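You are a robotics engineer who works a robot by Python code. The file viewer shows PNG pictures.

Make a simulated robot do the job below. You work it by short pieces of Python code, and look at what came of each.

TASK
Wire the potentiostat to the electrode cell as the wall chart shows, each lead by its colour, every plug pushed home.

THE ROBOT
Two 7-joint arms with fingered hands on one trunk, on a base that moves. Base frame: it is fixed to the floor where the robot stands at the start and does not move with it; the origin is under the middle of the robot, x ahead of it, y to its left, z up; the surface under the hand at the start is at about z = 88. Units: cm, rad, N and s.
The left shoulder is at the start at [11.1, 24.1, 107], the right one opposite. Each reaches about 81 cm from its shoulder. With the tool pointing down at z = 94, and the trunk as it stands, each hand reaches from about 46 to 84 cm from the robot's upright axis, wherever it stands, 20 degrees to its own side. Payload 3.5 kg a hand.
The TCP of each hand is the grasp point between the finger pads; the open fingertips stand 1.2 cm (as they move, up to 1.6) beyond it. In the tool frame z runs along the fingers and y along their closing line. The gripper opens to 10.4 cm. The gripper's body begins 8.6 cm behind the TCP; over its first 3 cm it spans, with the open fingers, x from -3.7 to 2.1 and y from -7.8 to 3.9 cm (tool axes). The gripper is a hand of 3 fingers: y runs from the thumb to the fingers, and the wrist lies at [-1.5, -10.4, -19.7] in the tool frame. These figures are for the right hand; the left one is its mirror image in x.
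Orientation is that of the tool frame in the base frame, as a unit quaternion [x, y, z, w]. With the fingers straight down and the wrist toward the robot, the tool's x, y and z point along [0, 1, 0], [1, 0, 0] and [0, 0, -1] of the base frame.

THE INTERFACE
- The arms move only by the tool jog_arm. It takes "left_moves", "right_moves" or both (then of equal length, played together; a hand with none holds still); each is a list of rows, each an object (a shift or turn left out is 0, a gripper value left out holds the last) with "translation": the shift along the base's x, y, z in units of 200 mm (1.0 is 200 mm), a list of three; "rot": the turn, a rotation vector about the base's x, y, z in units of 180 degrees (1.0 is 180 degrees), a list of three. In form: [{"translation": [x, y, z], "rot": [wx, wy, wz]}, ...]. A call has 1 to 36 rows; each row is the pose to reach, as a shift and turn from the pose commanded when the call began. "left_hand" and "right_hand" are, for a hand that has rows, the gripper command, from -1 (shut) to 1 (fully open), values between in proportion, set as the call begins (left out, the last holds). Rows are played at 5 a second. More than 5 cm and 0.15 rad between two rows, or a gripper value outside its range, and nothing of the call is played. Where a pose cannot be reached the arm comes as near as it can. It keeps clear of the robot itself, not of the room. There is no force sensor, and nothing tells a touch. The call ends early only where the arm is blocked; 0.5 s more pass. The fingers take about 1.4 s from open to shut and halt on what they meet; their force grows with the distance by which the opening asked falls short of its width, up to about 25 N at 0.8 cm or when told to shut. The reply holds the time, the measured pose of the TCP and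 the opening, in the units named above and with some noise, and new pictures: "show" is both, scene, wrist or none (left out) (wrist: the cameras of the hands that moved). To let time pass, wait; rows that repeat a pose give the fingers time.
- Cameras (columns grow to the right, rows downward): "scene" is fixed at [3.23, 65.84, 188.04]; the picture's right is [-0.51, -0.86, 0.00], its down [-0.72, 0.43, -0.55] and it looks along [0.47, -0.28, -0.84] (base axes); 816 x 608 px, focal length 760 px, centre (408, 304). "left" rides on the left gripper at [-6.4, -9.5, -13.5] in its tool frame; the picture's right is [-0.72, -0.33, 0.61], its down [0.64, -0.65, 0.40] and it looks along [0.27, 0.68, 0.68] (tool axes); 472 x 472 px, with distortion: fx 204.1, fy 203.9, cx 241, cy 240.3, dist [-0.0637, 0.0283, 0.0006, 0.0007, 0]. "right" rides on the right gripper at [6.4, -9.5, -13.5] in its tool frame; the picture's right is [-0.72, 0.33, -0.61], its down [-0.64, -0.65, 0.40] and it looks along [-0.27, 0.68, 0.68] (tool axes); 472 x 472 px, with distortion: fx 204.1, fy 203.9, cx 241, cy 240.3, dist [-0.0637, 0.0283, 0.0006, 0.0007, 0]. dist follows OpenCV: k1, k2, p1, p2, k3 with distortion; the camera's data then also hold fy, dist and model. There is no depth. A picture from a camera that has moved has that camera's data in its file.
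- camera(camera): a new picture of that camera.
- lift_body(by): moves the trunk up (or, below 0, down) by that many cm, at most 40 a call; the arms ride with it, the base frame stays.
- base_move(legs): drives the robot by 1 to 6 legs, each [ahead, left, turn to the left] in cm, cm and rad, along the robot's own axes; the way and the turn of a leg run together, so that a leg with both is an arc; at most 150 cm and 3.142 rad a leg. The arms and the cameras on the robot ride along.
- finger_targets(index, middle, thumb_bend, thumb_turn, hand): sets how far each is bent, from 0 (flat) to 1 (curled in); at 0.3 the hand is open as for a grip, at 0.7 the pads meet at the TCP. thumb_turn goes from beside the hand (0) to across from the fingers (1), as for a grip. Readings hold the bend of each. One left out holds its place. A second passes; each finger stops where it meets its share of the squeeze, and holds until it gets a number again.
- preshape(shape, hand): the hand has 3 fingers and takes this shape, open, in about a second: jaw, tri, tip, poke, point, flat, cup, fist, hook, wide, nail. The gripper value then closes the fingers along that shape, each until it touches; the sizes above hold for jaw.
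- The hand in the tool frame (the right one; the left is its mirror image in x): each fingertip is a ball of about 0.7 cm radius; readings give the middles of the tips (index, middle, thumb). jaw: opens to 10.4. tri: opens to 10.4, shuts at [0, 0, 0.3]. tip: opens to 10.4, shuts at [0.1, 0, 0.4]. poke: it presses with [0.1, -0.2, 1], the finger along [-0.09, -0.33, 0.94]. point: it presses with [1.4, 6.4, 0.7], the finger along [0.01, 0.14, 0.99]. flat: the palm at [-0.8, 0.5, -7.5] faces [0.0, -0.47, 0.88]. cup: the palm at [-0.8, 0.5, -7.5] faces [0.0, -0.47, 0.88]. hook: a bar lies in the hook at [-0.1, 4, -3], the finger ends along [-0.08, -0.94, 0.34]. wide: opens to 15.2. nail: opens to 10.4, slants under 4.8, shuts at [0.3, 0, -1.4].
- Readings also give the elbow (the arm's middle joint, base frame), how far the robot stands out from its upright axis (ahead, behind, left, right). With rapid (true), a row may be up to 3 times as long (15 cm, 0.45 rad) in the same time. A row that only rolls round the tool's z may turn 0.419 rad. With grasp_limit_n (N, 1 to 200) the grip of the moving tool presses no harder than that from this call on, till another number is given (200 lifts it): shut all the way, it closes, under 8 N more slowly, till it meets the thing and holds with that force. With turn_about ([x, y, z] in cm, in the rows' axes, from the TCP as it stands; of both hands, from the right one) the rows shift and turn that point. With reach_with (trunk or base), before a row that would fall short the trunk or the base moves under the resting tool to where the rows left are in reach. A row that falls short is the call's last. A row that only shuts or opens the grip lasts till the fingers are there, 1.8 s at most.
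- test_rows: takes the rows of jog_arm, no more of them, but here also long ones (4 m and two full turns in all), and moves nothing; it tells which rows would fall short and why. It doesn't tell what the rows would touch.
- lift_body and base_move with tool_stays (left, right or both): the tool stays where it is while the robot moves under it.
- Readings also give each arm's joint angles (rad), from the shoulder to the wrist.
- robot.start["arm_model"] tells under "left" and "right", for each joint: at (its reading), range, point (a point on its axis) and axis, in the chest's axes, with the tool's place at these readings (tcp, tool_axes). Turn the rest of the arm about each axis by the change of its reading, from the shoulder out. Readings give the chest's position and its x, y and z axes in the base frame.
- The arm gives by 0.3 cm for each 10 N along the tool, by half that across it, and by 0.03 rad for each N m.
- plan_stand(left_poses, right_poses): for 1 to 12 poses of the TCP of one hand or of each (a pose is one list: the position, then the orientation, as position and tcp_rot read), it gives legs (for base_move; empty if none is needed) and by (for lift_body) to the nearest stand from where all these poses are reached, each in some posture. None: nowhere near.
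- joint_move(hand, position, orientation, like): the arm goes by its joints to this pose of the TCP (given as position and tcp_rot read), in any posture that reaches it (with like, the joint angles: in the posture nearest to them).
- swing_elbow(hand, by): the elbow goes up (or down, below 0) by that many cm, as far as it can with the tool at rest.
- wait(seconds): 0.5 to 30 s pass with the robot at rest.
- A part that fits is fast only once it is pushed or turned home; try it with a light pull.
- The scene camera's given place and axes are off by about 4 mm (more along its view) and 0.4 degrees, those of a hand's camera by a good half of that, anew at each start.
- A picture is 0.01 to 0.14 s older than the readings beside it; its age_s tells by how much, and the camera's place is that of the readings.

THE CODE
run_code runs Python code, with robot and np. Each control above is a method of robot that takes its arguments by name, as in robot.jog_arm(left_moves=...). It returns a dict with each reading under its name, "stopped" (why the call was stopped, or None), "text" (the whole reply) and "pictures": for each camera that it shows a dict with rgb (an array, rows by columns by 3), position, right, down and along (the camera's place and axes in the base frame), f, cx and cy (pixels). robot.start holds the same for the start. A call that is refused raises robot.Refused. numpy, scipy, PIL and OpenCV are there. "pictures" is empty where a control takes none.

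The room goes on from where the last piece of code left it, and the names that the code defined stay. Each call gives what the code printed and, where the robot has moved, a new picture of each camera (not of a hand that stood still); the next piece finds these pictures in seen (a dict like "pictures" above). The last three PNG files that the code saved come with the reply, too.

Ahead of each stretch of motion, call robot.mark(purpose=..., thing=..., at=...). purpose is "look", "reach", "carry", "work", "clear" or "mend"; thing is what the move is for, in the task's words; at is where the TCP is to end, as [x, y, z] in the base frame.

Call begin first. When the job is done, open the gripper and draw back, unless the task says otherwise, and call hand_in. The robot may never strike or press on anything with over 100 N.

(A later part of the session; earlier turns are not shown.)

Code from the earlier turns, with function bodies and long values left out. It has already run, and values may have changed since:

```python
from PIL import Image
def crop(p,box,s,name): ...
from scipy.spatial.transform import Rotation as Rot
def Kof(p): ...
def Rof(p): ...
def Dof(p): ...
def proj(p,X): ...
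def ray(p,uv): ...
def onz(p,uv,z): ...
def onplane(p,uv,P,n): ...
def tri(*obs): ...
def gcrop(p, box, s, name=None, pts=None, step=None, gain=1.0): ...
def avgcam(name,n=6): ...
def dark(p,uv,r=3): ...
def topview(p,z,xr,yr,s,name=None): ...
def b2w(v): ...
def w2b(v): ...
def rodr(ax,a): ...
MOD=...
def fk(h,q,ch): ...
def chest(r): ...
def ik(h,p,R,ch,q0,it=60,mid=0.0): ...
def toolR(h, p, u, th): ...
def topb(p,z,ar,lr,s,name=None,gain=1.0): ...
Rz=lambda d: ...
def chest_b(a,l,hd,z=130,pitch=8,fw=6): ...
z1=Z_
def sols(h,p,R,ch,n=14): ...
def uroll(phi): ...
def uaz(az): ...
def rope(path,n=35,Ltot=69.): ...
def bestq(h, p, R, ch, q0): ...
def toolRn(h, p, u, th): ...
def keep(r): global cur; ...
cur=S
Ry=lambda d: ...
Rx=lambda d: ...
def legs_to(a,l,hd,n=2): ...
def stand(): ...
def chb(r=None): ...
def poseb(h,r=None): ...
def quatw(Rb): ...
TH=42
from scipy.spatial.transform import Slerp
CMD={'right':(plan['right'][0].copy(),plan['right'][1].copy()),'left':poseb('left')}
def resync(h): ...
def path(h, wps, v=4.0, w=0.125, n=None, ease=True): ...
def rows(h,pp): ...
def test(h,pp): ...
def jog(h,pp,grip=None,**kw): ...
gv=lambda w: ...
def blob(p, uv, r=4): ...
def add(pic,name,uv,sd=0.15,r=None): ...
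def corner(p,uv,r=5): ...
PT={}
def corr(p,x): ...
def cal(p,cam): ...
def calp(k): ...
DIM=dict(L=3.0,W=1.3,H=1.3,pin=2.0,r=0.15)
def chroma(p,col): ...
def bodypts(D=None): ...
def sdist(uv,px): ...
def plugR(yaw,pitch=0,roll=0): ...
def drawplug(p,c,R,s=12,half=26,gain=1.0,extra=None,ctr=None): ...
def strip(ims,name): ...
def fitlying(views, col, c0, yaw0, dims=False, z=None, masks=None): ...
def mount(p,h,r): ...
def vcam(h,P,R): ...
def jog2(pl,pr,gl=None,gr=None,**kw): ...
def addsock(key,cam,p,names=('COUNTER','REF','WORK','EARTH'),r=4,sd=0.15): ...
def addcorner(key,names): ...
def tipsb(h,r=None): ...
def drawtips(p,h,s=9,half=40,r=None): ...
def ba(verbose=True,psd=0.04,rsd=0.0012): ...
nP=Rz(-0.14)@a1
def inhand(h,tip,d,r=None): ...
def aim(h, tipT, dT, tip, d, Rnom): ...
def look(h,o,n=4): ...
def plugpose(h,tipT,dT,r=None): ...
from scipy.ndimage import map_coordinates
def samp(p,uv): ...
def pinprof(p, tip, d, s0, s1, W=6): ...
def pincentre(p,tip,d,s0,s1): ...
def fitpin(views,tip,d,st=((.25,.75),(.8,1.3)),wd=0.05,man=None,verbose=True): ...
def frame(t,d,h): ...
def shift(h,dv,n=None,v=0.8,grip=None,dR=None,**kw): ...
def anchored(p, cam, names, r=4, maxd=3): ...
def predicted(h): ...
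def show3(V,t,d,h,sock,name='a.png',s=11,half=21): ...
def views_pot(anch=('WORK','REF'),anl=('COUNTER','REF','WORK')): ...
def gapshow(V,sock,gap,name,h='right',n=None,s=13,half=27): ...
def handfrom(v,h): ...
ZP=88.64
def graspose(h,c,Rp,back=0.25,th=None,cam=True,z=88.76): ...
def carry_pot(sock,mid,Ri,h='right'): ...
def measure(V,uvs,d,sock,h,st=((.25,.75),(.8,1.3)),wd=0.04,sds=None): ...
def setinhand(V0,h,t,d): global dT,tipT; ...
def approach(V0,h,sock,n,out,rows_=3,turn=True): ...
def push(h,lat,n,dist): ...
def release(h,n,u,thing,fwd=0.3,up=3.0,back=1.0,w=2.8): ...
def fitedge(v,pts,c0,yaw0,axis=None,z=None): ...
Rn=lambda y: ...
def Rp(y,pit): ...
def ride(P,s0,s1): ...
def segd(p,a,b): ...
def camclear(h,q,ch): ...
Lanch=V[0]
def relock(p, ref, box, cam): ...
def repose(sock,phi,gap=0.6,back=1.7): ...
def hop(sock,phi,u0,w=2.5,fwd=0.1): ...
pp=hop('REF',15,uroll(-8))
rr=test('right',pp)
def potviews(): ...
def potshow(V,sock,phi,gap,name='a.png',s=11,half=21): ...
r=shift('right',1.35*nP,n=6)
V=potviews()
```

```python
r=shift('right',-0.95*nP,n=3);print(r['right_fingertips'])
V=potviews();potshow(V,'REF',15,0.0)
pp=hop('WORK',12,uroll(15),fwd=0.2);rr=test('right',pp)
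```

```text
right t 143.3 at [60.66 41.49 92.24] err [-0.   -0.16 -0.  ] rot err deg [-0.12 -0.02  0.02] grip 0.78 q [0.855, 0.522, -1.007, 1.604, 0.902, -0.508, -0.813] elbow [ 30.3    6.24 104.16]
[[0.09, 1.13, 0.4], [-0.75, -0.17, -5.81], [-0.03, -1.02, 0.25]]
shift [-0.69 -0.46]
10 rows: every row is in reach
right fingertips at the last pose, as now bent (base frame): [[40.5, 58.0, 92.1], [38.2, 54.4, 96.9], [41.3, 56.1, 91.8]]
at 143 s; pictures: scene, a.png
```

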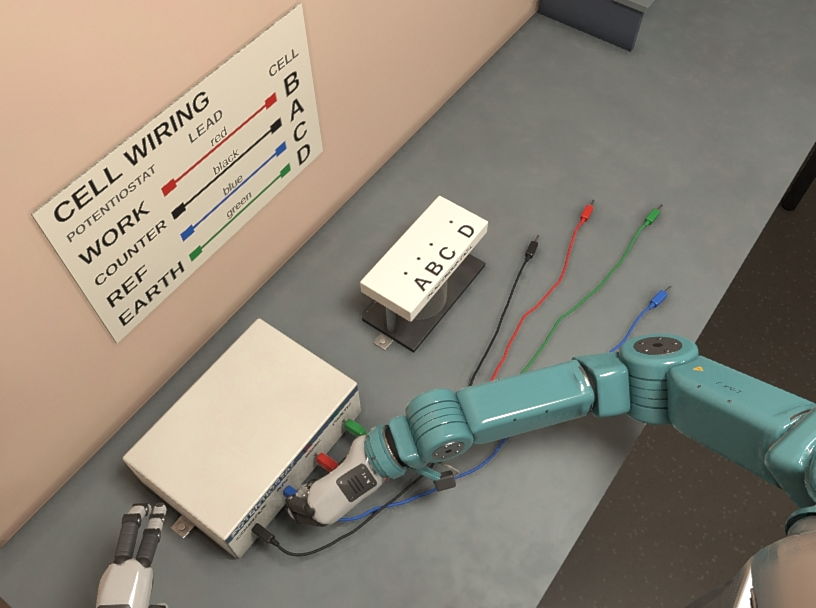

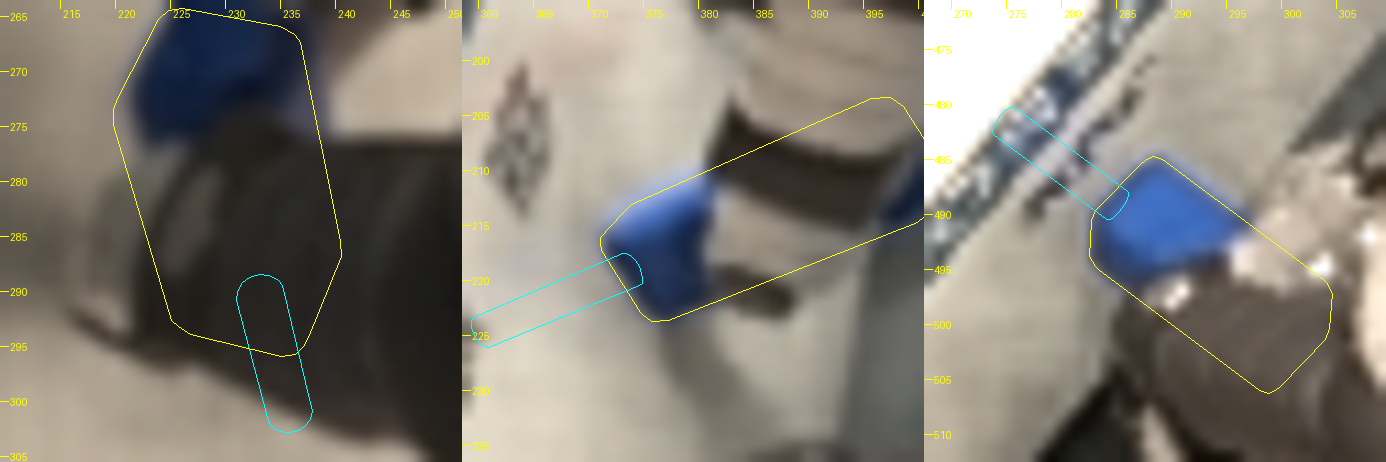

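```python
robot.mark(purpose='mend',thing='red plug in WORK, 6 mm short of home',at=b2w(pp[-1][0]).tolist())
r=jog('right',pp,grip=gv(2.5));T=tipsb('right')[[0,2]]-PT['WORK'];print(r['right_fingertips'],T)
V=potviews();potshow(V,'WORK',12,0.6,'a.png',s=9,half=26)
if np.linalg.norm(T.mean(0)[1:])<0.3 and not r['stopped']:
    r=jog('right',[CMD['right']]*3,grip=-1);print(r['right_fingertips'])
    r=shift('right',1.4*nP,n=6);print(r['right_fingertips'],w2b(r['chest position']))
    V=potviews();potshow(V,'WORK',12,0.0,'b.png')
```

```text
right t 145.6 at [60.29 35.62 92.18] err [ 0.05 -0.05 -0.06] rot err deg [-0.13 -0.23  0.03] grip 2.47 q [0.848, 0.686, -1.009, 1.686, 1.023, -0.504, -0.897] elbow [ 28.59   1.84 105.99]
[[0.02, 1.99, 0.38], [-0.91, -0.41, -4.68], [0.03, -1.99, 0.17]] [[-2.2   1.98  0.36]
 [-2.36 -1.95 -0.31]]
shift [-0.84 -0.19]
right t 147.4 at [60.29 35.64 92.17] err [ 0.04 -0.04 -0.07] rot err deg [-0.13 -0.23  0.03] grip 0.63 q [0.848, 0.686, -1.009, 1.686, 1.023, -0.504, -0.897] elbow [ 28.59   1.84 105.99]
[[0.09, 0.93, 0.42], [-0.88, -0.26, -5.38], [-0.12, -1.1, 0.11]]
right t 148.9 at [60.75 35.78 92.16] err [-0.9   0.11 -0.08] rot err deg [-0.15  0.22  0.4 ] grip 0.68 q [0.88, 0.672, -1.028, 1.644, 1.089, -0.501, -0.946] elbow [ 29.17   2.44 106.5 ]
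[[0.09, 0.93, 0.42], [-0.95, -0.34, -5.79], [0.23, -1.14, 0.35]] [  5.14  41.58 123.6 ]
shift [-1.86  1.77]
at 149 s; pictures: scene, right, a.png, b.png
```

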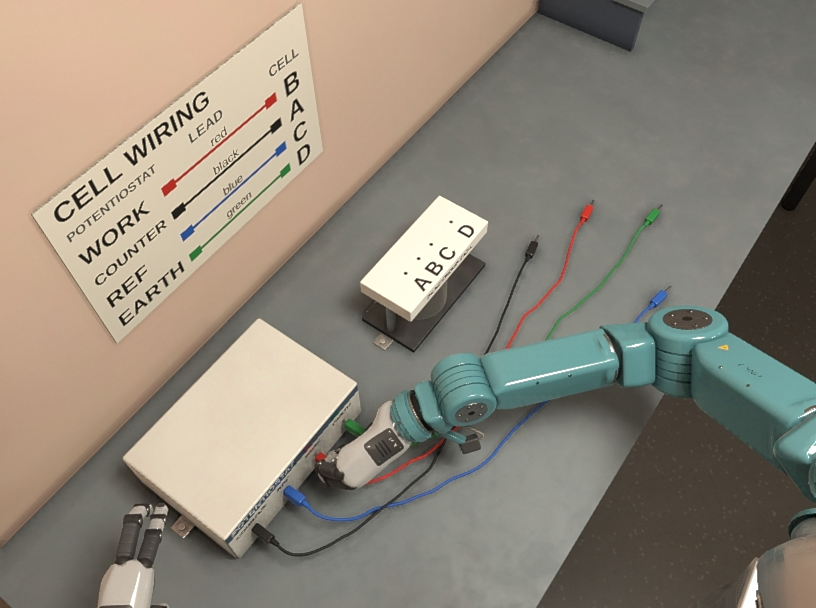

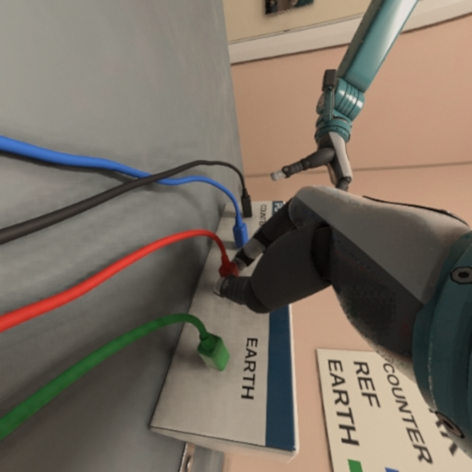

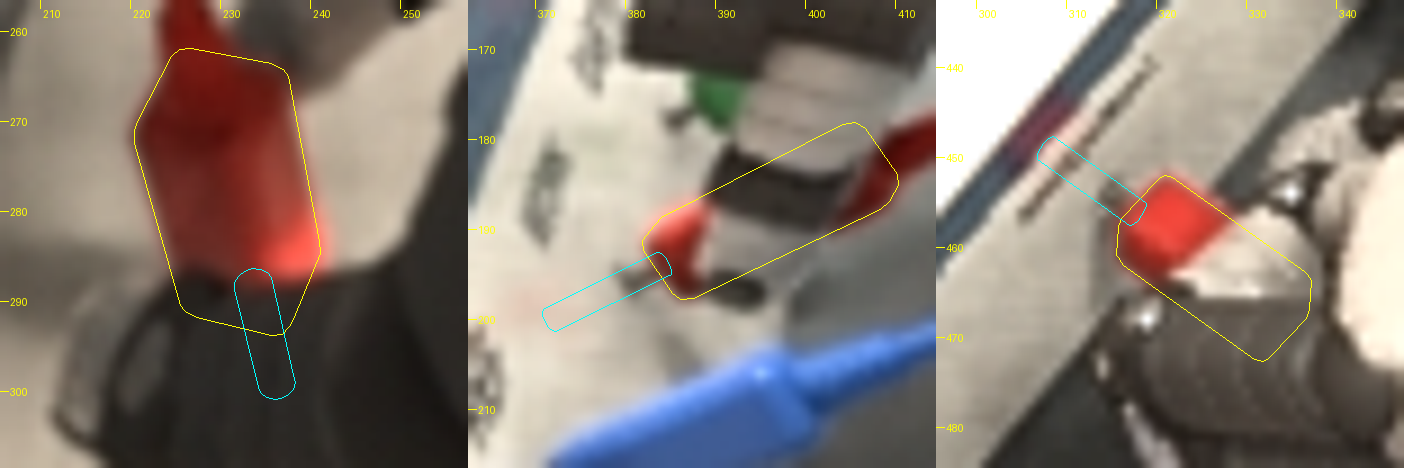

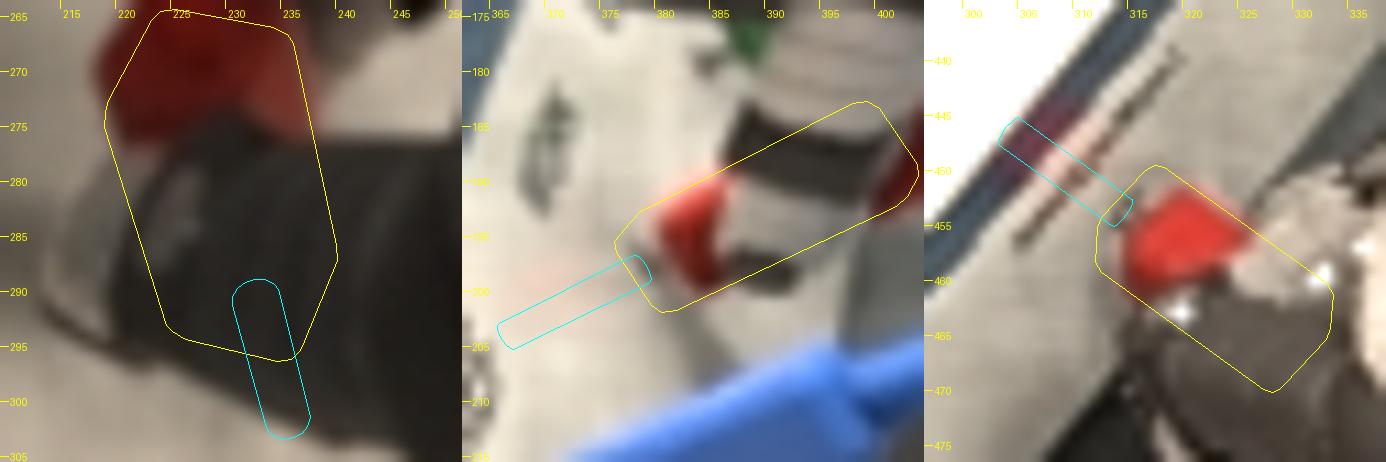

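```python
def twistpush(h,C,n,dist,deg,rows_=5,lat=(0,0,0)):
    P,R=CMD[h];pp=[]
    for s in np.arange(1,rows_+1)/rows_:
        Q=Rot.from_rotvec(n*np.radians(deg)*s).as_matrix();pp.append((C+Q@(P-C)+s*(dist*n+np.array(lat)),Q@R))
    return jog(h,pp)
r=twistpush('right',PT['WORK'],nP,0.45,-12);print(r['right_fingertips'],w2b(r['chest position']))
V=potviews();potshow(V,'WORK',0,0.0,'b.png')
```

```text
right t 150.4 at [61.19 35.89 92.26] err [-0.91  0.15  0.03] rot err deg [0.06 0.41 0.62] grip 0.69 q [0.96, 0.611, -1.061, 1.648, 0.906, -0.726, -0.845] elbow [ 31.06   4.3  107.28]
[[0.14, 0.93, 0.4], [-0.95, -0.34, -5.79], [0.38, -1.23, 0.35]] [  5.17  41.6  123.6 ]
shift [-1.63  1.41]
at 150 s; pictures: scene, right, b.png
```

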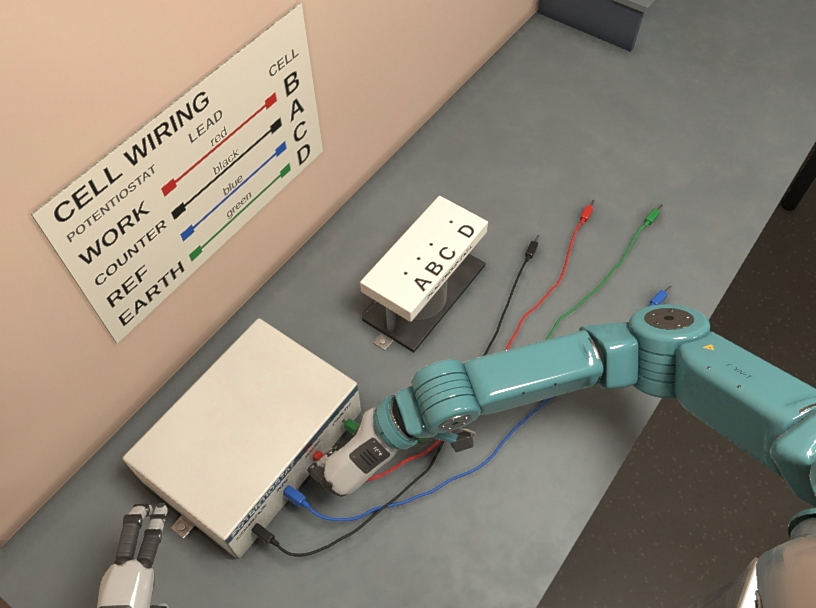

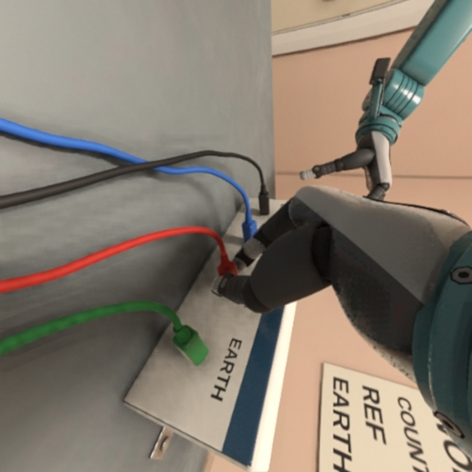

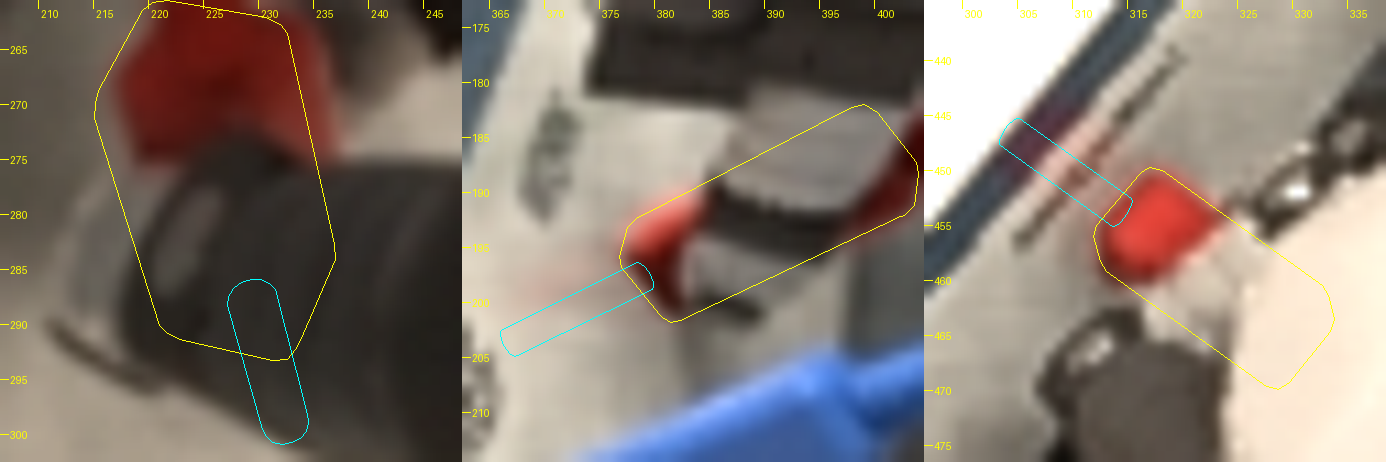

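```python
r=twistpush('right',PT['WORK'],nP,0.28,-3,rows_=3);print(r['right_fingertips'])
V=potviews();potshow(V[1:],'WORK',-3,0.0,'a.png',s=18,half=16)
r=shift('right',-1.35*nP,n=4);print(r['right_fingertips'])
V=potviews();potshow(V[1:],'WORK',-3,0.0,'b.png',s=18,half=16)
```

```text
right t 151.2 at [61.32 35.84 92.37] err [-1.06  0.09  0.14] rot err deg [-0.01  0.43  0.44] grip 0.69 q [0.983, 0.59, -1.073, 1.644, 0.866, -0.784, -0.826] elbow [ 31.75   4.71 107.39]
time_s: 151.2
left_position: [37.55, 79.85, 99.45]
left_tcp_rot: [0.811, 0.486, 0.169, 0.279]
left_grip_width: 10.37
left_shape: jaw
left_bend: [0.3, 0.3, 0.3, 0.97]
left_fingertips: [[-0.55, 5.68, 0.34], [1.14, 5.93, 0.48], [-0.11, -5.9, 0.17]]
left_joint angles: [1.625, 0.564, -2.068, 1.075, 0.541, 0.527, 1.065]
left_elbow: [-4.5, 87.48, 120.92]
right_position: [41.69, 57.5, 92.37]
right_tcp_rot: [-0.204, 0.912, 0.05, 0.352]
right_grip_width: 0.69
right_shape: tip
right_bend: [0.69, 1.0, 0.67, 0.99]
right_fingertips: [[0.13, 0.93, 0.31], [-0.95, -0.34, -5.79], [0.59, -1.21, 0.34]]
right_joint angles: [0.983, 0.59, -1.073, 1.644, 0.866, -0.784, -0.826]
right_elbow: [27.16, 17.1, 107.39]
right joints allow a turn about the tool's z of: [1.396, -3.491]
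trunk travel left (down, up): [-32.9, 42.5]
robot x, y, heading: [-14.51, 38.34, 0.489]
stands out: [70.6, 24.0, 45.4, 46.3]
chest position: [-12.03, 40.15, 123.6]
chest axes: [[0.8757, 0.4717, -0.1029], [-0.4742, 0.8804, -0.0001], [0.0906, 0.0488, 0.9947]]
[[0.13, 0.93, 0.31], [-0.95, -0.34, -5.79], [0.59, -1.21, 0.34]]
shift [-1.72  1.64]
right t 152.3 at [61.03 35.71 92.37] err [ 0.01 -0.04  0.14] rot err deg [-0.2  -0.24 -0.07] grip 0.65 q [0.967, 0.604, -1.068, 1.679, 0.829, -0.787, -0.799] elbow [ 31.14   4.33 107.06]
[[0.08, 0.98, 0.43], [-0.95, -0.34, -5.79], [0.29, -1.11, 0.31]]
shift [-0.64 -0.32]
at 152 s; pictures: scene, right, a.png, b.png
```

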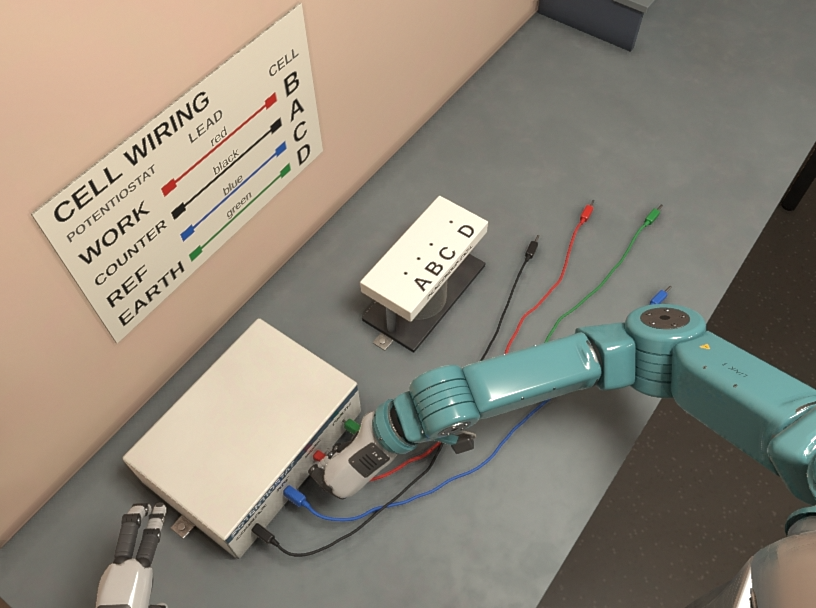

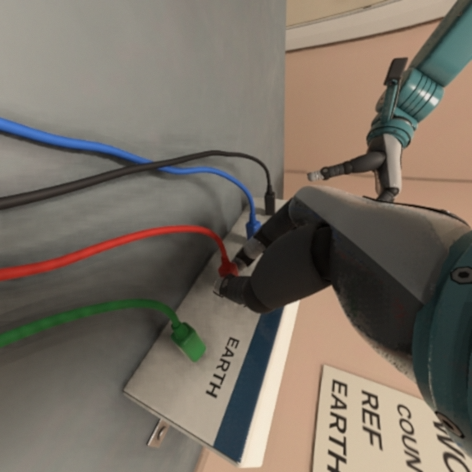

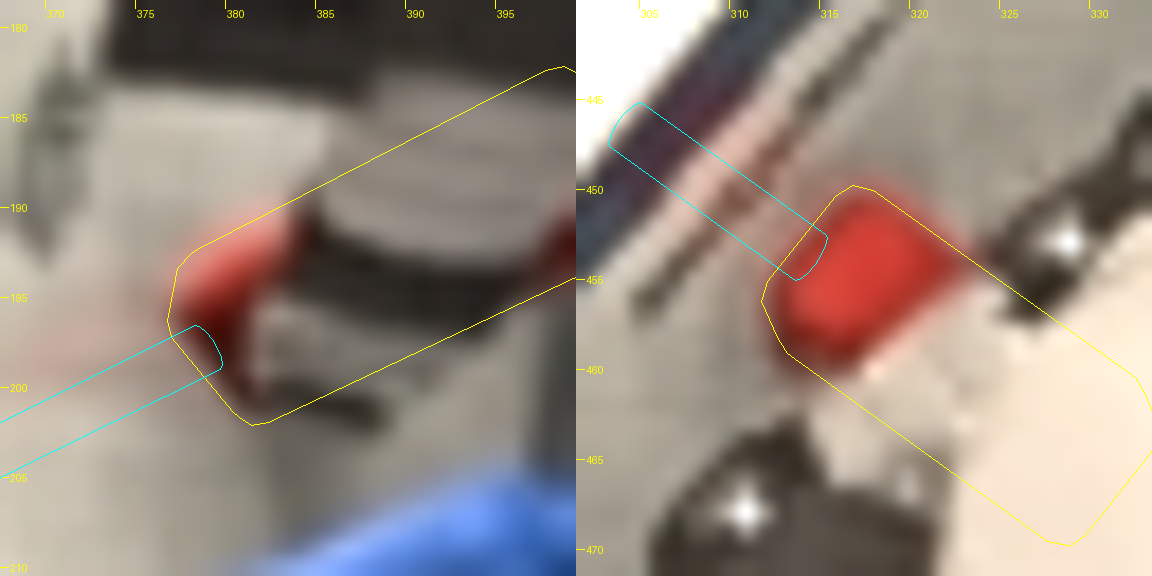

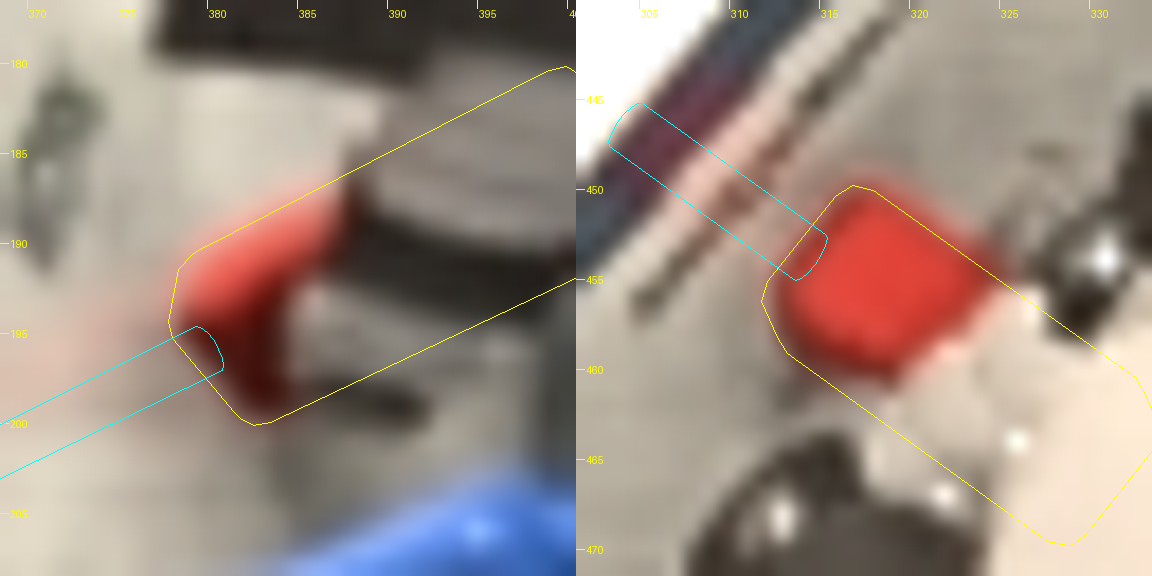

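```python
pp=hop('EARTH',19,uroll(-3),fwd=0.1);rr=test('right',pp)
if 'every row' in rr['text']:
    robot.mark(purpose='mend',thing='green plug in EARTH, 6 mm short of home',at=b2w(pp[-1][0]).tolist())
    r=jog('right',pp,grip=gv(2.5));T=tipsb('right')[[0,2]]-PT['EARTH'];print(r['right_fingertips'],T)
    V=potviews();potshow(V,'EARTH',20,0.6,'a.png',s=9,half=26)
    if np.linalg.norm(T.mean(0)[1:])<0.3 and not r['stopped']:
        r=jog('right',[CMD['right']]*3,grip=-1);print(r['right_fingertips'])
        P,R=CMD['right'];C=PT['EARTH'];pp=[]
        for dist,deg in [(.3,0),(.6,0),(.9,-2),(1.15,-5),(1.35,-8),(1.55,-11),(1.7,-14),(1.8,-16)]:
            Q=Rot.from_rotvec(nP*np.radians(deg)).as_matrix();pp.append((C+Q@(P-C)+dist*nP,Q@R))
        r=jog('right',pp);print(r['right_fingertips'])
        V=potviews();potshow(V[1:],'EARTH',4,0.0,'b.png',s=18,half=16)
```

```text
10 rows: every row is in reach
right fingertips at the last pose, as now bent (base frame): [[42.9, 52.4, 92.2], [41.0, 48.3, 96.8], [43.5, 50.5, 91.5]]
right t 155.5 at [60.23 29.65 92.07] err [ 0.01  0.01 -0.17] rot err deg [-0.17  0.04 -0.25] grip 2.7 q [0.777, 0.84, -0.96, 1.655, 1.602, -0.37, -1.395] elbow [ 26.    -1.84 107.11]
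[[0.0, 2.04, 0.41], [-0.85, -0.37, -4.72], [0.02, -2.05, 0.31]] [[-2.2   2.02  0.51]
 [-2.31 -1.87 -0.76]]
shift [-0.9  -0.13]
right t 157.7 at [60.24 29.61 92.09] err [ 0.01 -0.03 -0.15] rot err deg [-0.32  0.06 -0.19] grip 0.78 q [0.778, 0.841, -0.962, 1.656, 1.6, -0.372, -1.391] elbow [ 25.92  -1.73 107.56]
[[0.05, 0.97, 0.39], [-0.75, -0.41, -5.62], [-0.08, -1.13, 0.22]]
right t 159.6 at [61.12 29.75 92.08] err [-0.91  0.02 -0.15] rot err deg [0.5  0.46 0.2 ] grip 0.85 q [0.953, 0.796, -1.082, 1.677, 1.141, -0.583, -0.991] elbow [ 28.95  -0.58 109.12]
[[0.16, 0.86, 0.3], [-0.83, -0.33, -5.82], [0.42, -1.14, 0.32]]
shift [-1.61  1.44]
at 160 s; pictures: scene, right, a.png, b.png
```

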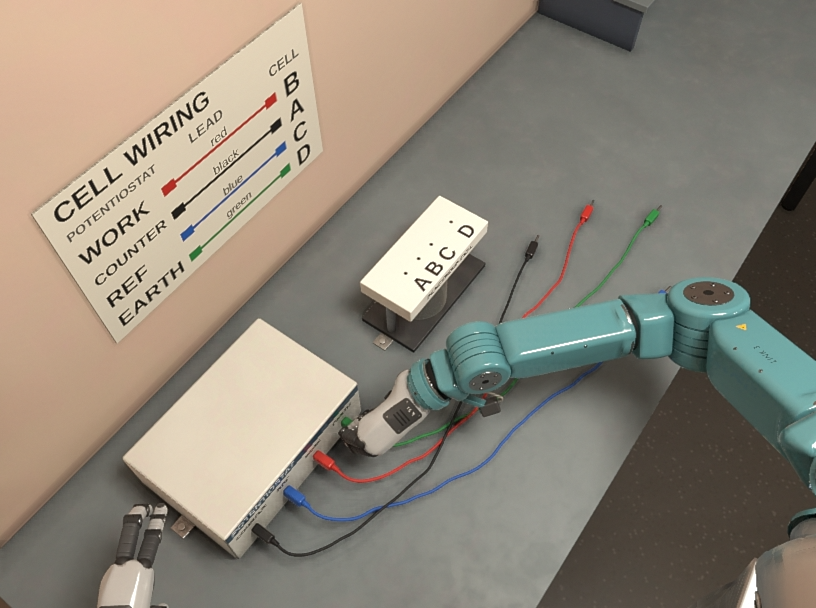

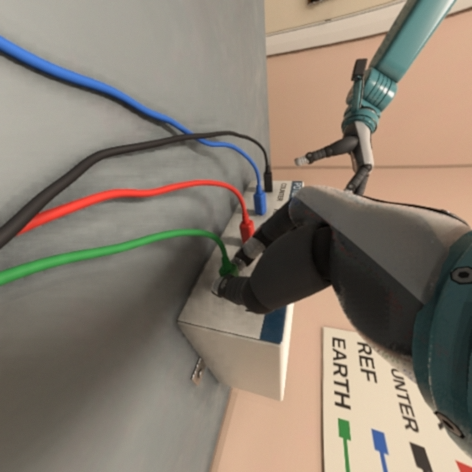

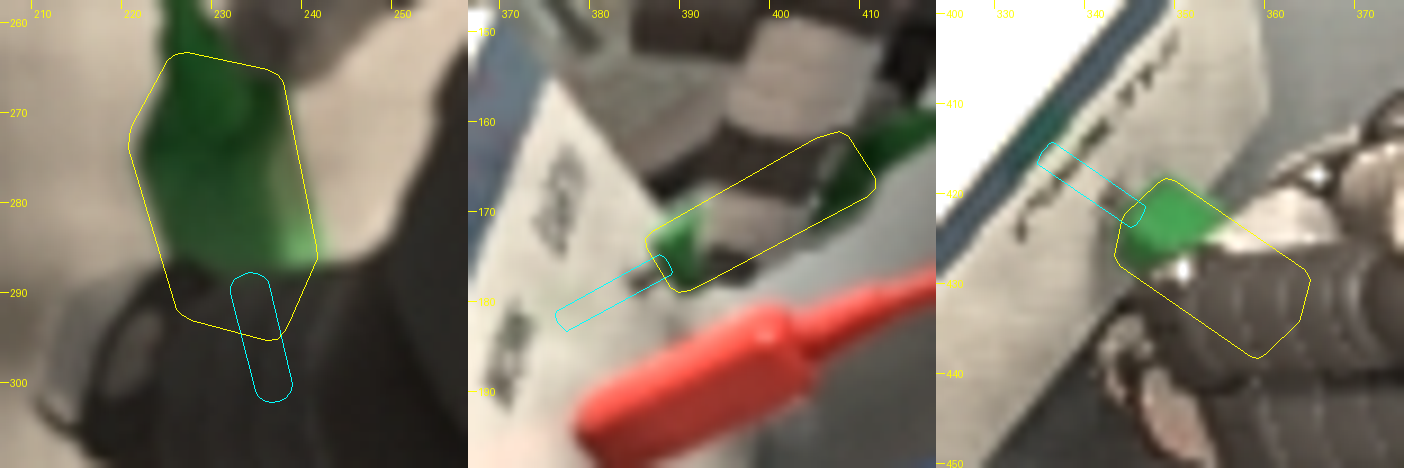

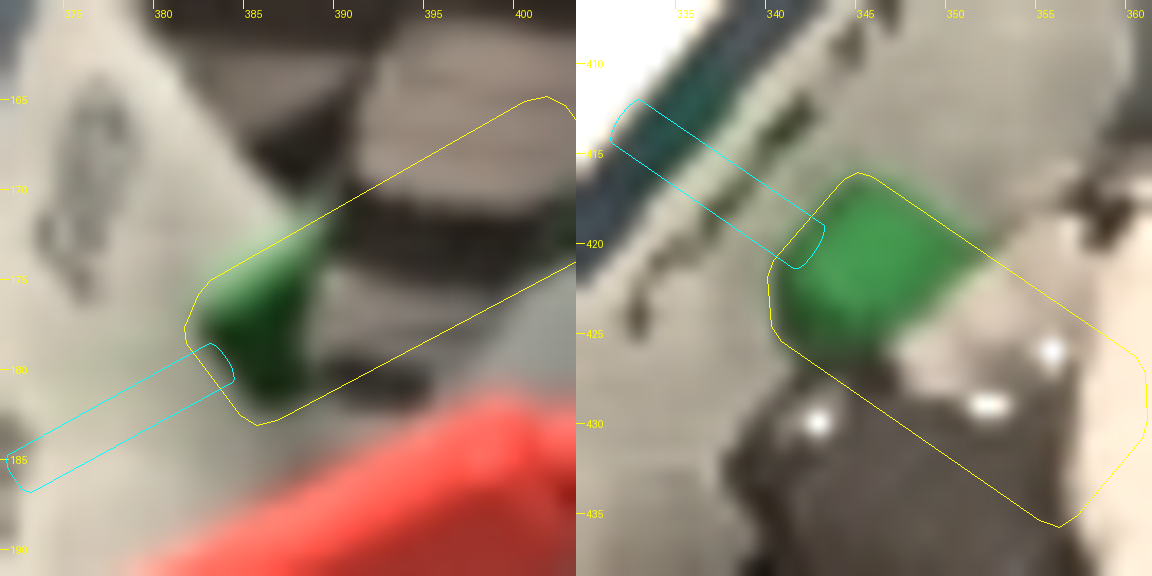

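```python
def frontpos(v,sock,col,n,h=0.45):
    # where the body's colour begins along the socket's axis, by a line just on the body's top
    ss=np.arange(-.6,1.0,.02);a=chroma(v,col);out=[]
    for off in (-.2,0,.2):
        U=proj(v,b2w(PT[sock]-np.outer(ss,n)+np.array([0,off,h])));pr=map_coordinates(a,[U[:,1],U[:,0]],order=3);lo=pr[:8].mean();hi=pr[50:65].mean();k=np.argmax((pr-lo)/(hi-lo)>.5);out.append(ss[k])
    return round(float(np.mean(out)),3)
print('green before',frontpos(V[2],'EARTH','green',nP))
r=twistpush('right',PT['EARTH'],nP,0.22,-4,rows_=3);print(r['right_fingertips'])
V=potviews();print('green pressed',frontpos(V[2],'EARTH','green',nP))
r=shift('right',-1.35*nP,n=4);print(r['right_fingertips'])
V=potviews();potshow(V[1:],'EARTH',0,0.0,'b.png',s=18,half=16)
print([(s,frontpos(V[2],s,c,nP)) for s,c in [('COUNTER','black'),('REF','blue'),('WORK','red'),('EARTH','green')]])
```

```text
green before 0.107
right t 160.5 at [61.15 29.82 92.27] err [-1.1   0.08  0.04] rot err deg [0.2  0.48 0.29] grip 0.85 q [0.981, 0.775, -1.096, 1.684, 1.061, -0.66, -0.946] elbow [ 29.92   0.24 109.37]
time_s: 160.5
left_position: [37.57, 79.87, 99.43]
left_tcp_rot: [0.811, 0.486, 0.169, 0.279]
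left_grip_width: 10.37
left_shape: jaw
left_bend: [0.3, 0.3, 0.3, 0.97]
left_fingertips: [[-0.55, 5.68, 0.34], [1.14, 5.93, 0.48], [-0.11, -5.9, 0.17]]
left_joint angles: [1.628, 0.565, -2.068, 1.079, 0.541, 0.525, 1.065]
left_elbow: [-4.5, 87.48, 120.92]
right_position: [43.96, 51.92, 92.27]
right_tcp_rot: [-0.196, 0.914, 0.067, 0.348]
right_grip_width: 0.85
right_shape: tip
right_bend: [0.7, 1.0, 0.66, 0.99]
right_fingertips: [[0.12, 0.75, 0.29], [-0.83, -0.33, -5.82], [0.58, -1.3, 0.36]]
right_joint angles: [0.981, 0.775, -1.096, 1.684, 1.061, -0.66, -0.946]
right_elbow: [27.29, 12.27, 109.37]
right joints allow a turn about the tool's z of: [1.396, -3.665]
trunk travel left (down, up): [-32.9, 42.5]
robot x, y, heading: [-14.51, 38.34, 0.489]
stands out: [70.7, 24.0, 45.5, 50.8]
chest position: [-12.01, 40.16, 123.53]
chest axes: [[0.8757, 0.4716, -0.1035], [-0.4742, 0.8804, -0.0004], [0.0909, 0.0495, 0.9946]]
[[0.12, 0.75, 0.29], [-0.83, -0.33, -5.82], [0.58, -1.3, 0.36]]
shift [-1.7   1.38]
green pressed 0.113
right t 161.6 at [60.86 29.83 92.2 ] err [-0.04  0.08 -0.03] rot err deg [-0.09 -0.05  0.09] grip 0.85 q [0.963, 0.789, -1.087, 1.719, 1.019, -0.658, -0.911] elbow [ 28.99  -0.29 109.04]
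[[0.09, 0.85, 0.27], [-0.83, -0.33, -5.82], [0.27, -1.13, 0.25]]
shift [-0.45 -0.74]
[('COUNTER', -0.167), ('REF', 0.107), ('WORK', 0.127), ('EARTH', 0.113)]
at 162 s; pictures: scene, right, b.png
```

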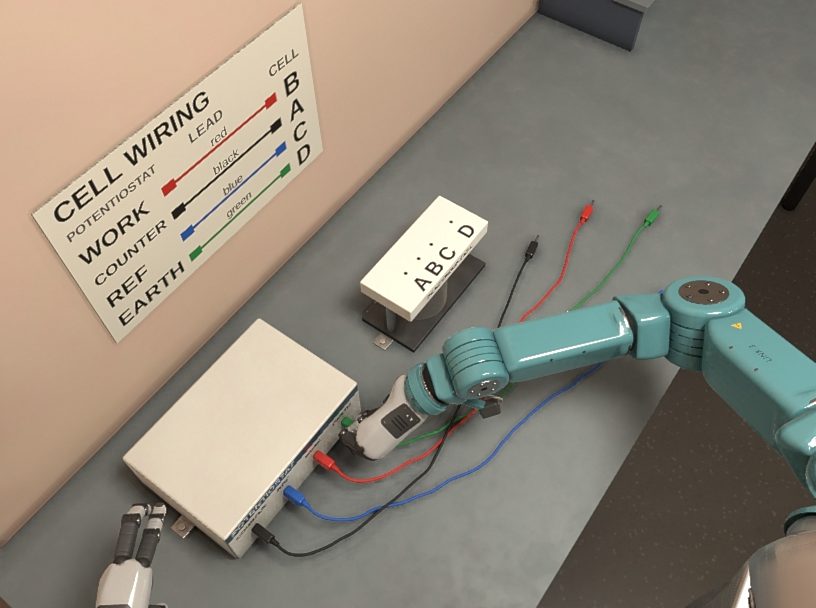

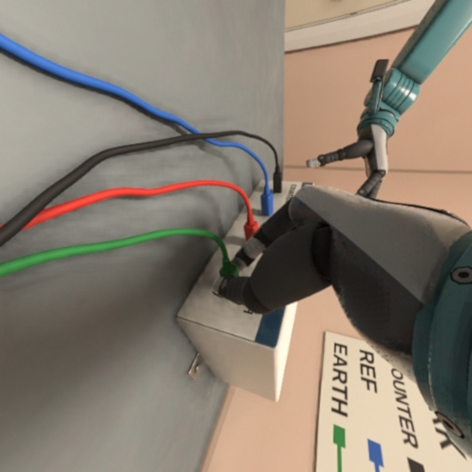

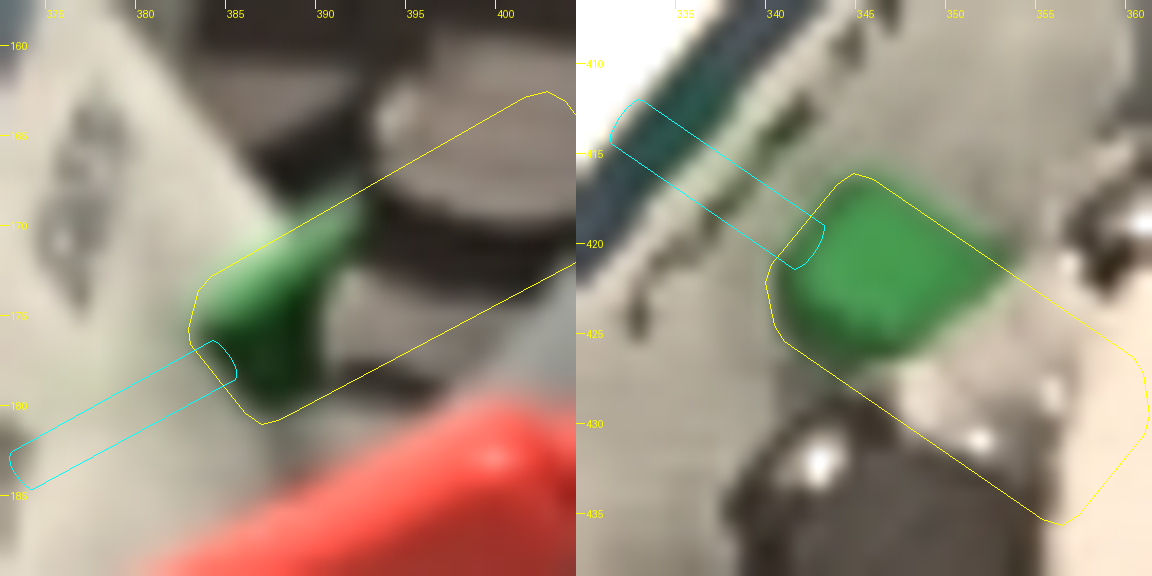

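```python
import inspect
S0=avgcam('scene',6); Image.fromarray(S0['rgb']).save('s.png')
Lc=avgcam('left',3); Image.fromarray(Lc['rgb']).save('l.png')
print({k:v for k,v in cur.items() if k not in ('text','pictures')})
```

```text
{'stopped': None, 'time_s': 161.6, 'left_position': [37.7, 79.94, 99.19], 'left_tcp_rot': [0.811, 0.486, 0.168, 0.28], 'left_grip_width': 10.37, 'left_shape': 'jaw', 'left_bend': [0.3, 0.3, 0.3, 0.97], 'left_fingertips': [[-0.55, 5.68, 0.34], [1.14, 5.93, 0.48], [-0.11, -5.9, 0.17]], 'left_joint angles': [1.628, 0.565, -2.068, 1.079, 0.541, 0.525, 1.065], 'left_elbow': [-4.21, 87.54, 120.45], 'right_position': [43.69, 51.81, 92.2], 'right_tcp_rot': [-0.195, 0.913, 0.065, 0.353], 'right_grip_width': 0.85, 'right_shape': 'tip', 'right_bend': [0.69, 1.0, 0.66, 1.0], 'right_fingertips': [[0.09, 0.85, 0.27], [-0.83, -0.33, -5.82], [0.27, -1.13, 0.25]], 'right_joint angles': [0.963, 0.789, -1.087, 1.719, 1.019, -0.658, -0.911], 'right_elbow': [26.65, 11.41, 109.04], "right joints allow a turn about the tool's z of": [1.396, -3.665], 'trunk travel left (down, up)': [-32.9, 42.5], 'robot x, y, heading': [-14.48, 38.36, 0.489], 'stands out': [70.9, 24.0, 45.5, 51.2], 'chest position': [-11.58, 40.27, 123.46], 'chest axes': [[0.8754, 0.4717, -0.106], [-0.4744, 0.8803, -0.0002], [0.0932, 0.0505, 0.9944]]}
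at 162 s; pictures: s.png, l.png
```

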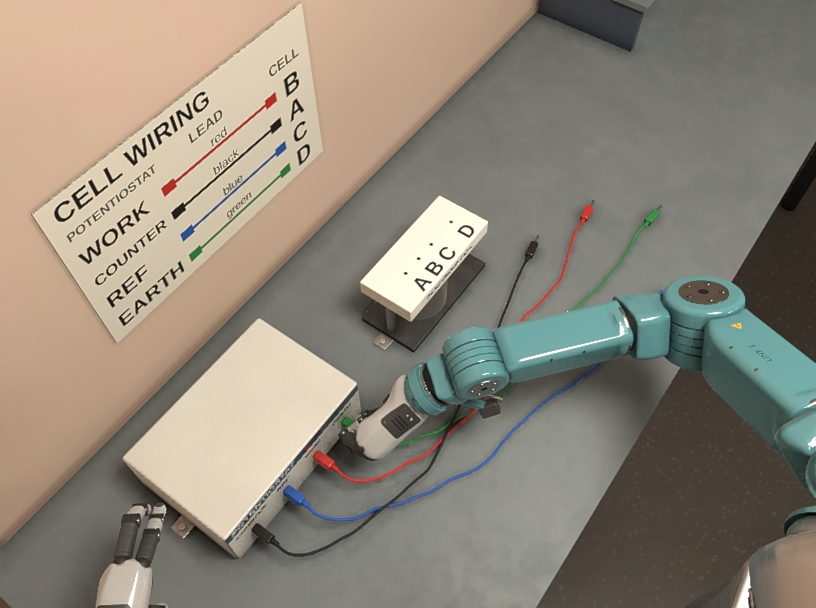

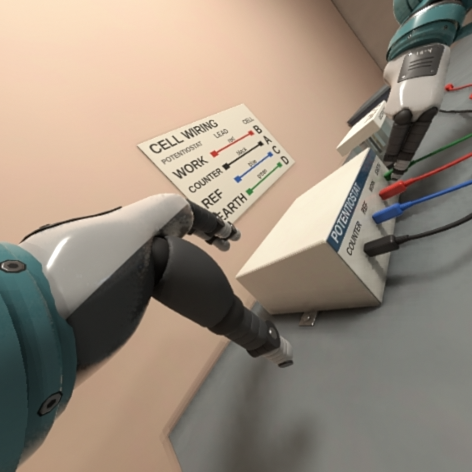

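```python
Sc=anchored(S0,'scene',['A','B','C','D'])
FREE={}
for col,px,yaw in (('black',(531,247),-85),('red',(586,211),-85),('green',(653,215),-70)):
    c0=w2b(onz(Sc,px,ZP));c,R,D,y,e=fitlying([Sc],col,c0,yaw,z=ZP);FREE[col]=(c,R);print(col,c,y,e)
FREE['blue']=(np.array([37,-19,ZP]),plugR(-85))
strip([drawplug(Sc,*FREE[c]) for c in ('black','red','green')],'a.png')
topb(Sc,88.3,(25,80),(-45,55),10,'b.png')
ch=chb();q=np.array(cur['right_joint angles']);t,R,P,Ax=fk('right',q,ch);print(ch,P,MOD['right']['rng'])
print(stand())
```

```text
scene anchor [('A', [-0.0, 0.0]), ('B', [-0.0, -0.0]), ('C', [-0.0, 0.0]), ('D', [-0.0, -0.0])] res 0.2
black [ 57.57 -12.97  88.64] -80.54580921854205 0.17851130013884467
red [ 53.94 -24.97  88.64] -83.45638911786035 0.03776365722451564
green [ 44.63 -30.46  88.64] -93.04855346584375 0.04699449211523648
(array([  5.62,  41.52, 123.46]), array([[ 0.99, -0.08,  0.11],
       [ 0.08,  1.  ,  0.01],
       [-0.11, -0.  ,  0.99]])) [[  8.98  24.39 123.25]
 [  9.52  17.71 123.25]
 [ 14.83  11.69 119.08]
 [ 29.32  -0.38 109.17]
 [ 36.93   4.92 107.91]
 [ 48.91  19.58 108.08]
 [ 51.86  22.83 104.76]] [[-1.15  2.97]
 [-0.4   2.57]
 [-2.57  2.57]
 [ 0.03  2.51]
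 [-2.86  2.86]
 [-2.01  2.01]
 [-3.    3.  ]]
(array([ 2.2 , 40.94]), np.float64(4.267636181897253))
at 162 s; pictures: a.png, b.png
```

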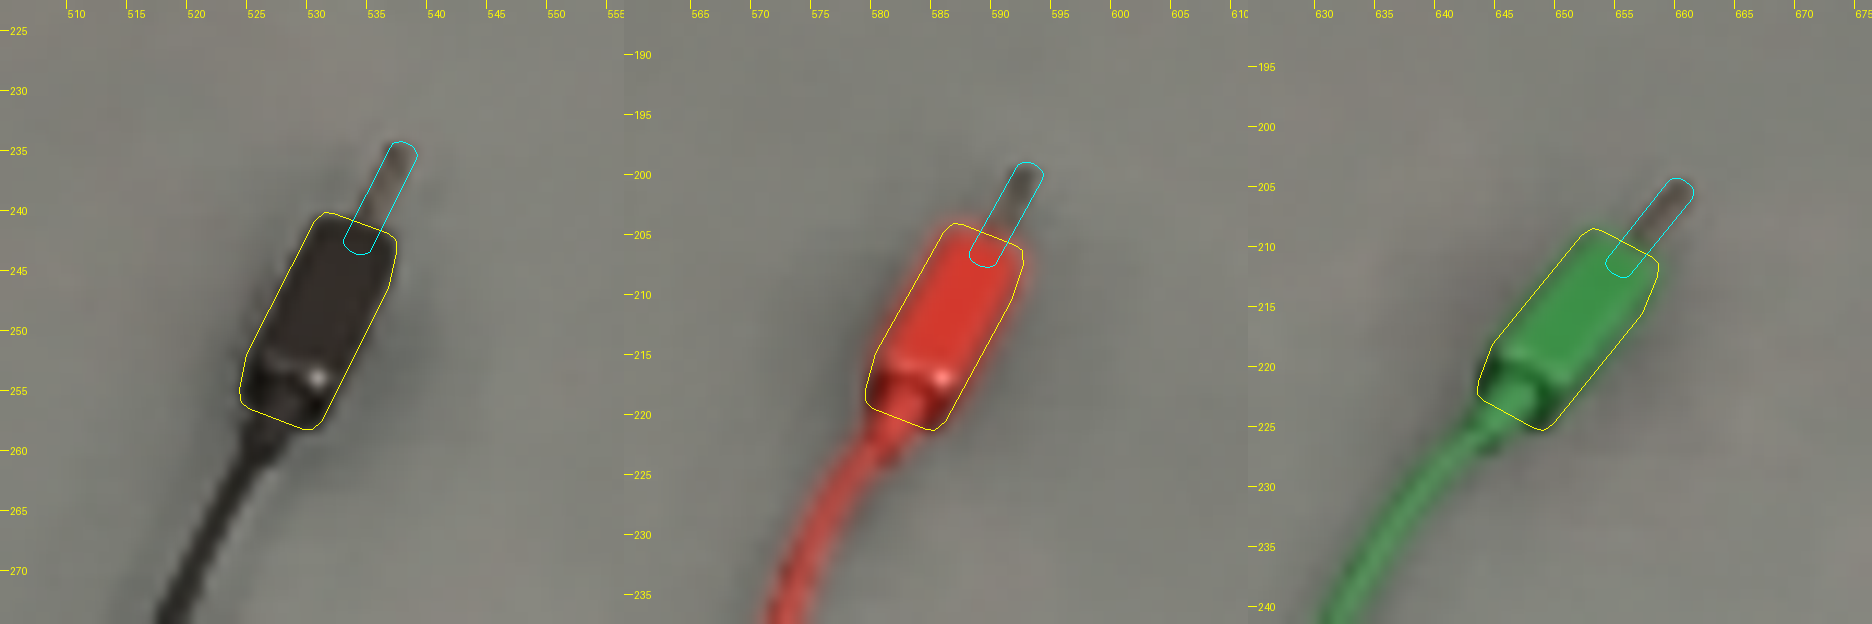

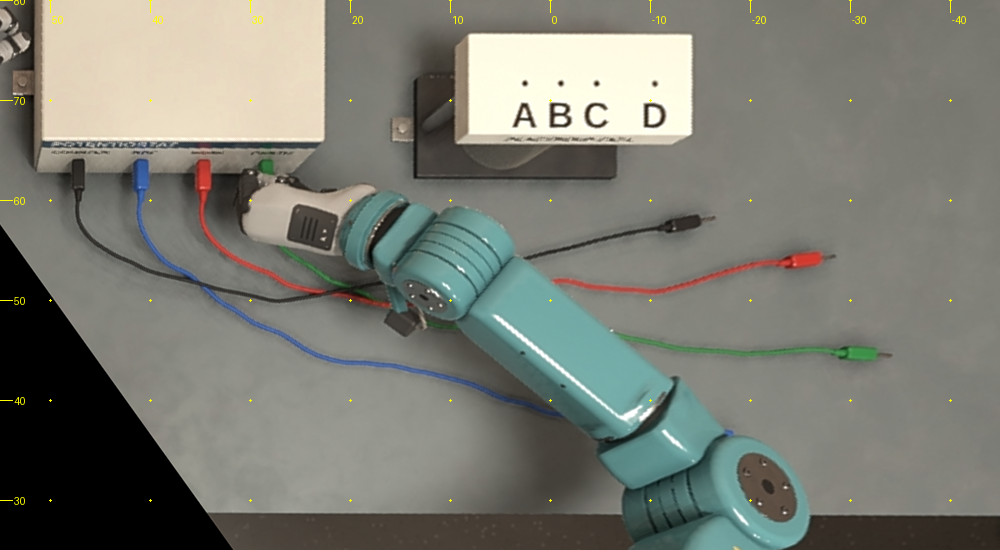

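```python
import time
tip0=np.array([-2.4,-0.1,2.6]);d0=np.array([-.75,0,.66]);d0/=np.linalg.norm(d0)
def inspose(sock,az,out=0,tT=None,dd=None):
    R=toolRn('right',-z1,uaz(az),TH);return aim('right',tip0 if tT is None else tT,d0 if dd is None else dd,PT[sock]+out*z1,-z1,R)
PK={c:graspose('right',*FREE[c],back=0.2,cam=False,z=88.85) for c in FREE}
def chest_z(a,l,hd,z):
    f=(135.6-z)/12.1;return chest_b(a,l,hd,z,2.2+3.9*f,1.35+2.4*f)
qn=np.array(cur['right_joint angles']);t0=time.time();res=[]
for z in (123.5,130):
  for l in (-5,2,9,16):
    for hd in (-10,5,20,35):
        ch=chest_z(1.5,l,hd,z);ms=[]
        for P,R in [PK['black'],PK['green'],PK['blue'],inspose('A',80,-2),inspose('D',80,-2),inspose('A',80,3)]:
            q,e,Pj=ik('right',P,R,ch,qn,it=50,mid=.2)
            b=bestq('right',P,R,ch,q) if e<.1 else None
            ms.append(-1 if b is None else min(b[0],(camclear('right',b[1],ch)[0]-7)/6))
        res.append((min(ms),z,l,hd,np.round(ms,2)))
for r in sorted(res,key=lambda r:-r[0])[:14]: print(r)
print(time.time()-t0)
```

```text
(np.float64(0.4410403655212414), 130, 16, -10, array([0.49, 0.49, 0.44, 0.49, 0.49, 0.49]))
(np.float64(0.2999572206487715), 130, 9, -10, array([0.49, 0.49, 0.3 , 0.41, 0.49, 0.48]))
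(np.float64(0.27425223860550973), 130, 16, 5, array([0.49, 0.49, 0.27, 0.49, 0.49, 0.49]))
(np.float64(0.2723309143461754), 130, 9, 5, array([0.49, 0.49, 0.27, 0.49, 0.49, 0.49]))
(np.float64(0.21888191040578997), 123.5, 16, -10, array([0.49, 0.49, 0.22, 0.49, 0.49, 0.49]))
(np.float64(0.1724845483391988), 130, 9, 20, array([0.42, 0.38, 0.17, 0.49, 0.49, 0.49]))
(np.float64(0.16166918735929903), 130, 16, 20, array([0.49, 0.46, 0.16, 0.49, 0.49, 0.49]))
(np.float64(0.1524937221266942), 130, 2, -10, array([0.33, 0.4 , 0.15, 0.16, 0.49, 0.26]))
(np.float64(0.13439785634443258), 130, 2, 35, array([0.28, 0.24, 0.13, 0.49, 0.49, 0.49]))
(np.float64(0.12090482646699785), 130, 16, 35, array([0.49, 0.41, 0.12, 0.49, 0.49, 0.49]))
(np.float64(0.09400897720991139), 130, 2, 20, array([0.33, 0.34, 0.09, 0.49, 0.49, 0.49]))
(np.float64(0.09176318708708298), 130, 9, 35, array([0.43, 0.3 , 0.09, 0.49, 0.49, 0.49]))
(np.float64(0.07995403483648147), 130, -5, 35, array([0.21, 0.25, 0.08, 0.49, 0.49, 0.49]))
(np.float64(0.07404401921649795), 130, 2, 5, array([0.48, 0.31, 0.07, 0.49, 0.49, 0.49]))
14.089025735855103
at 162 s; pictures: none, as the robot has not moved
```

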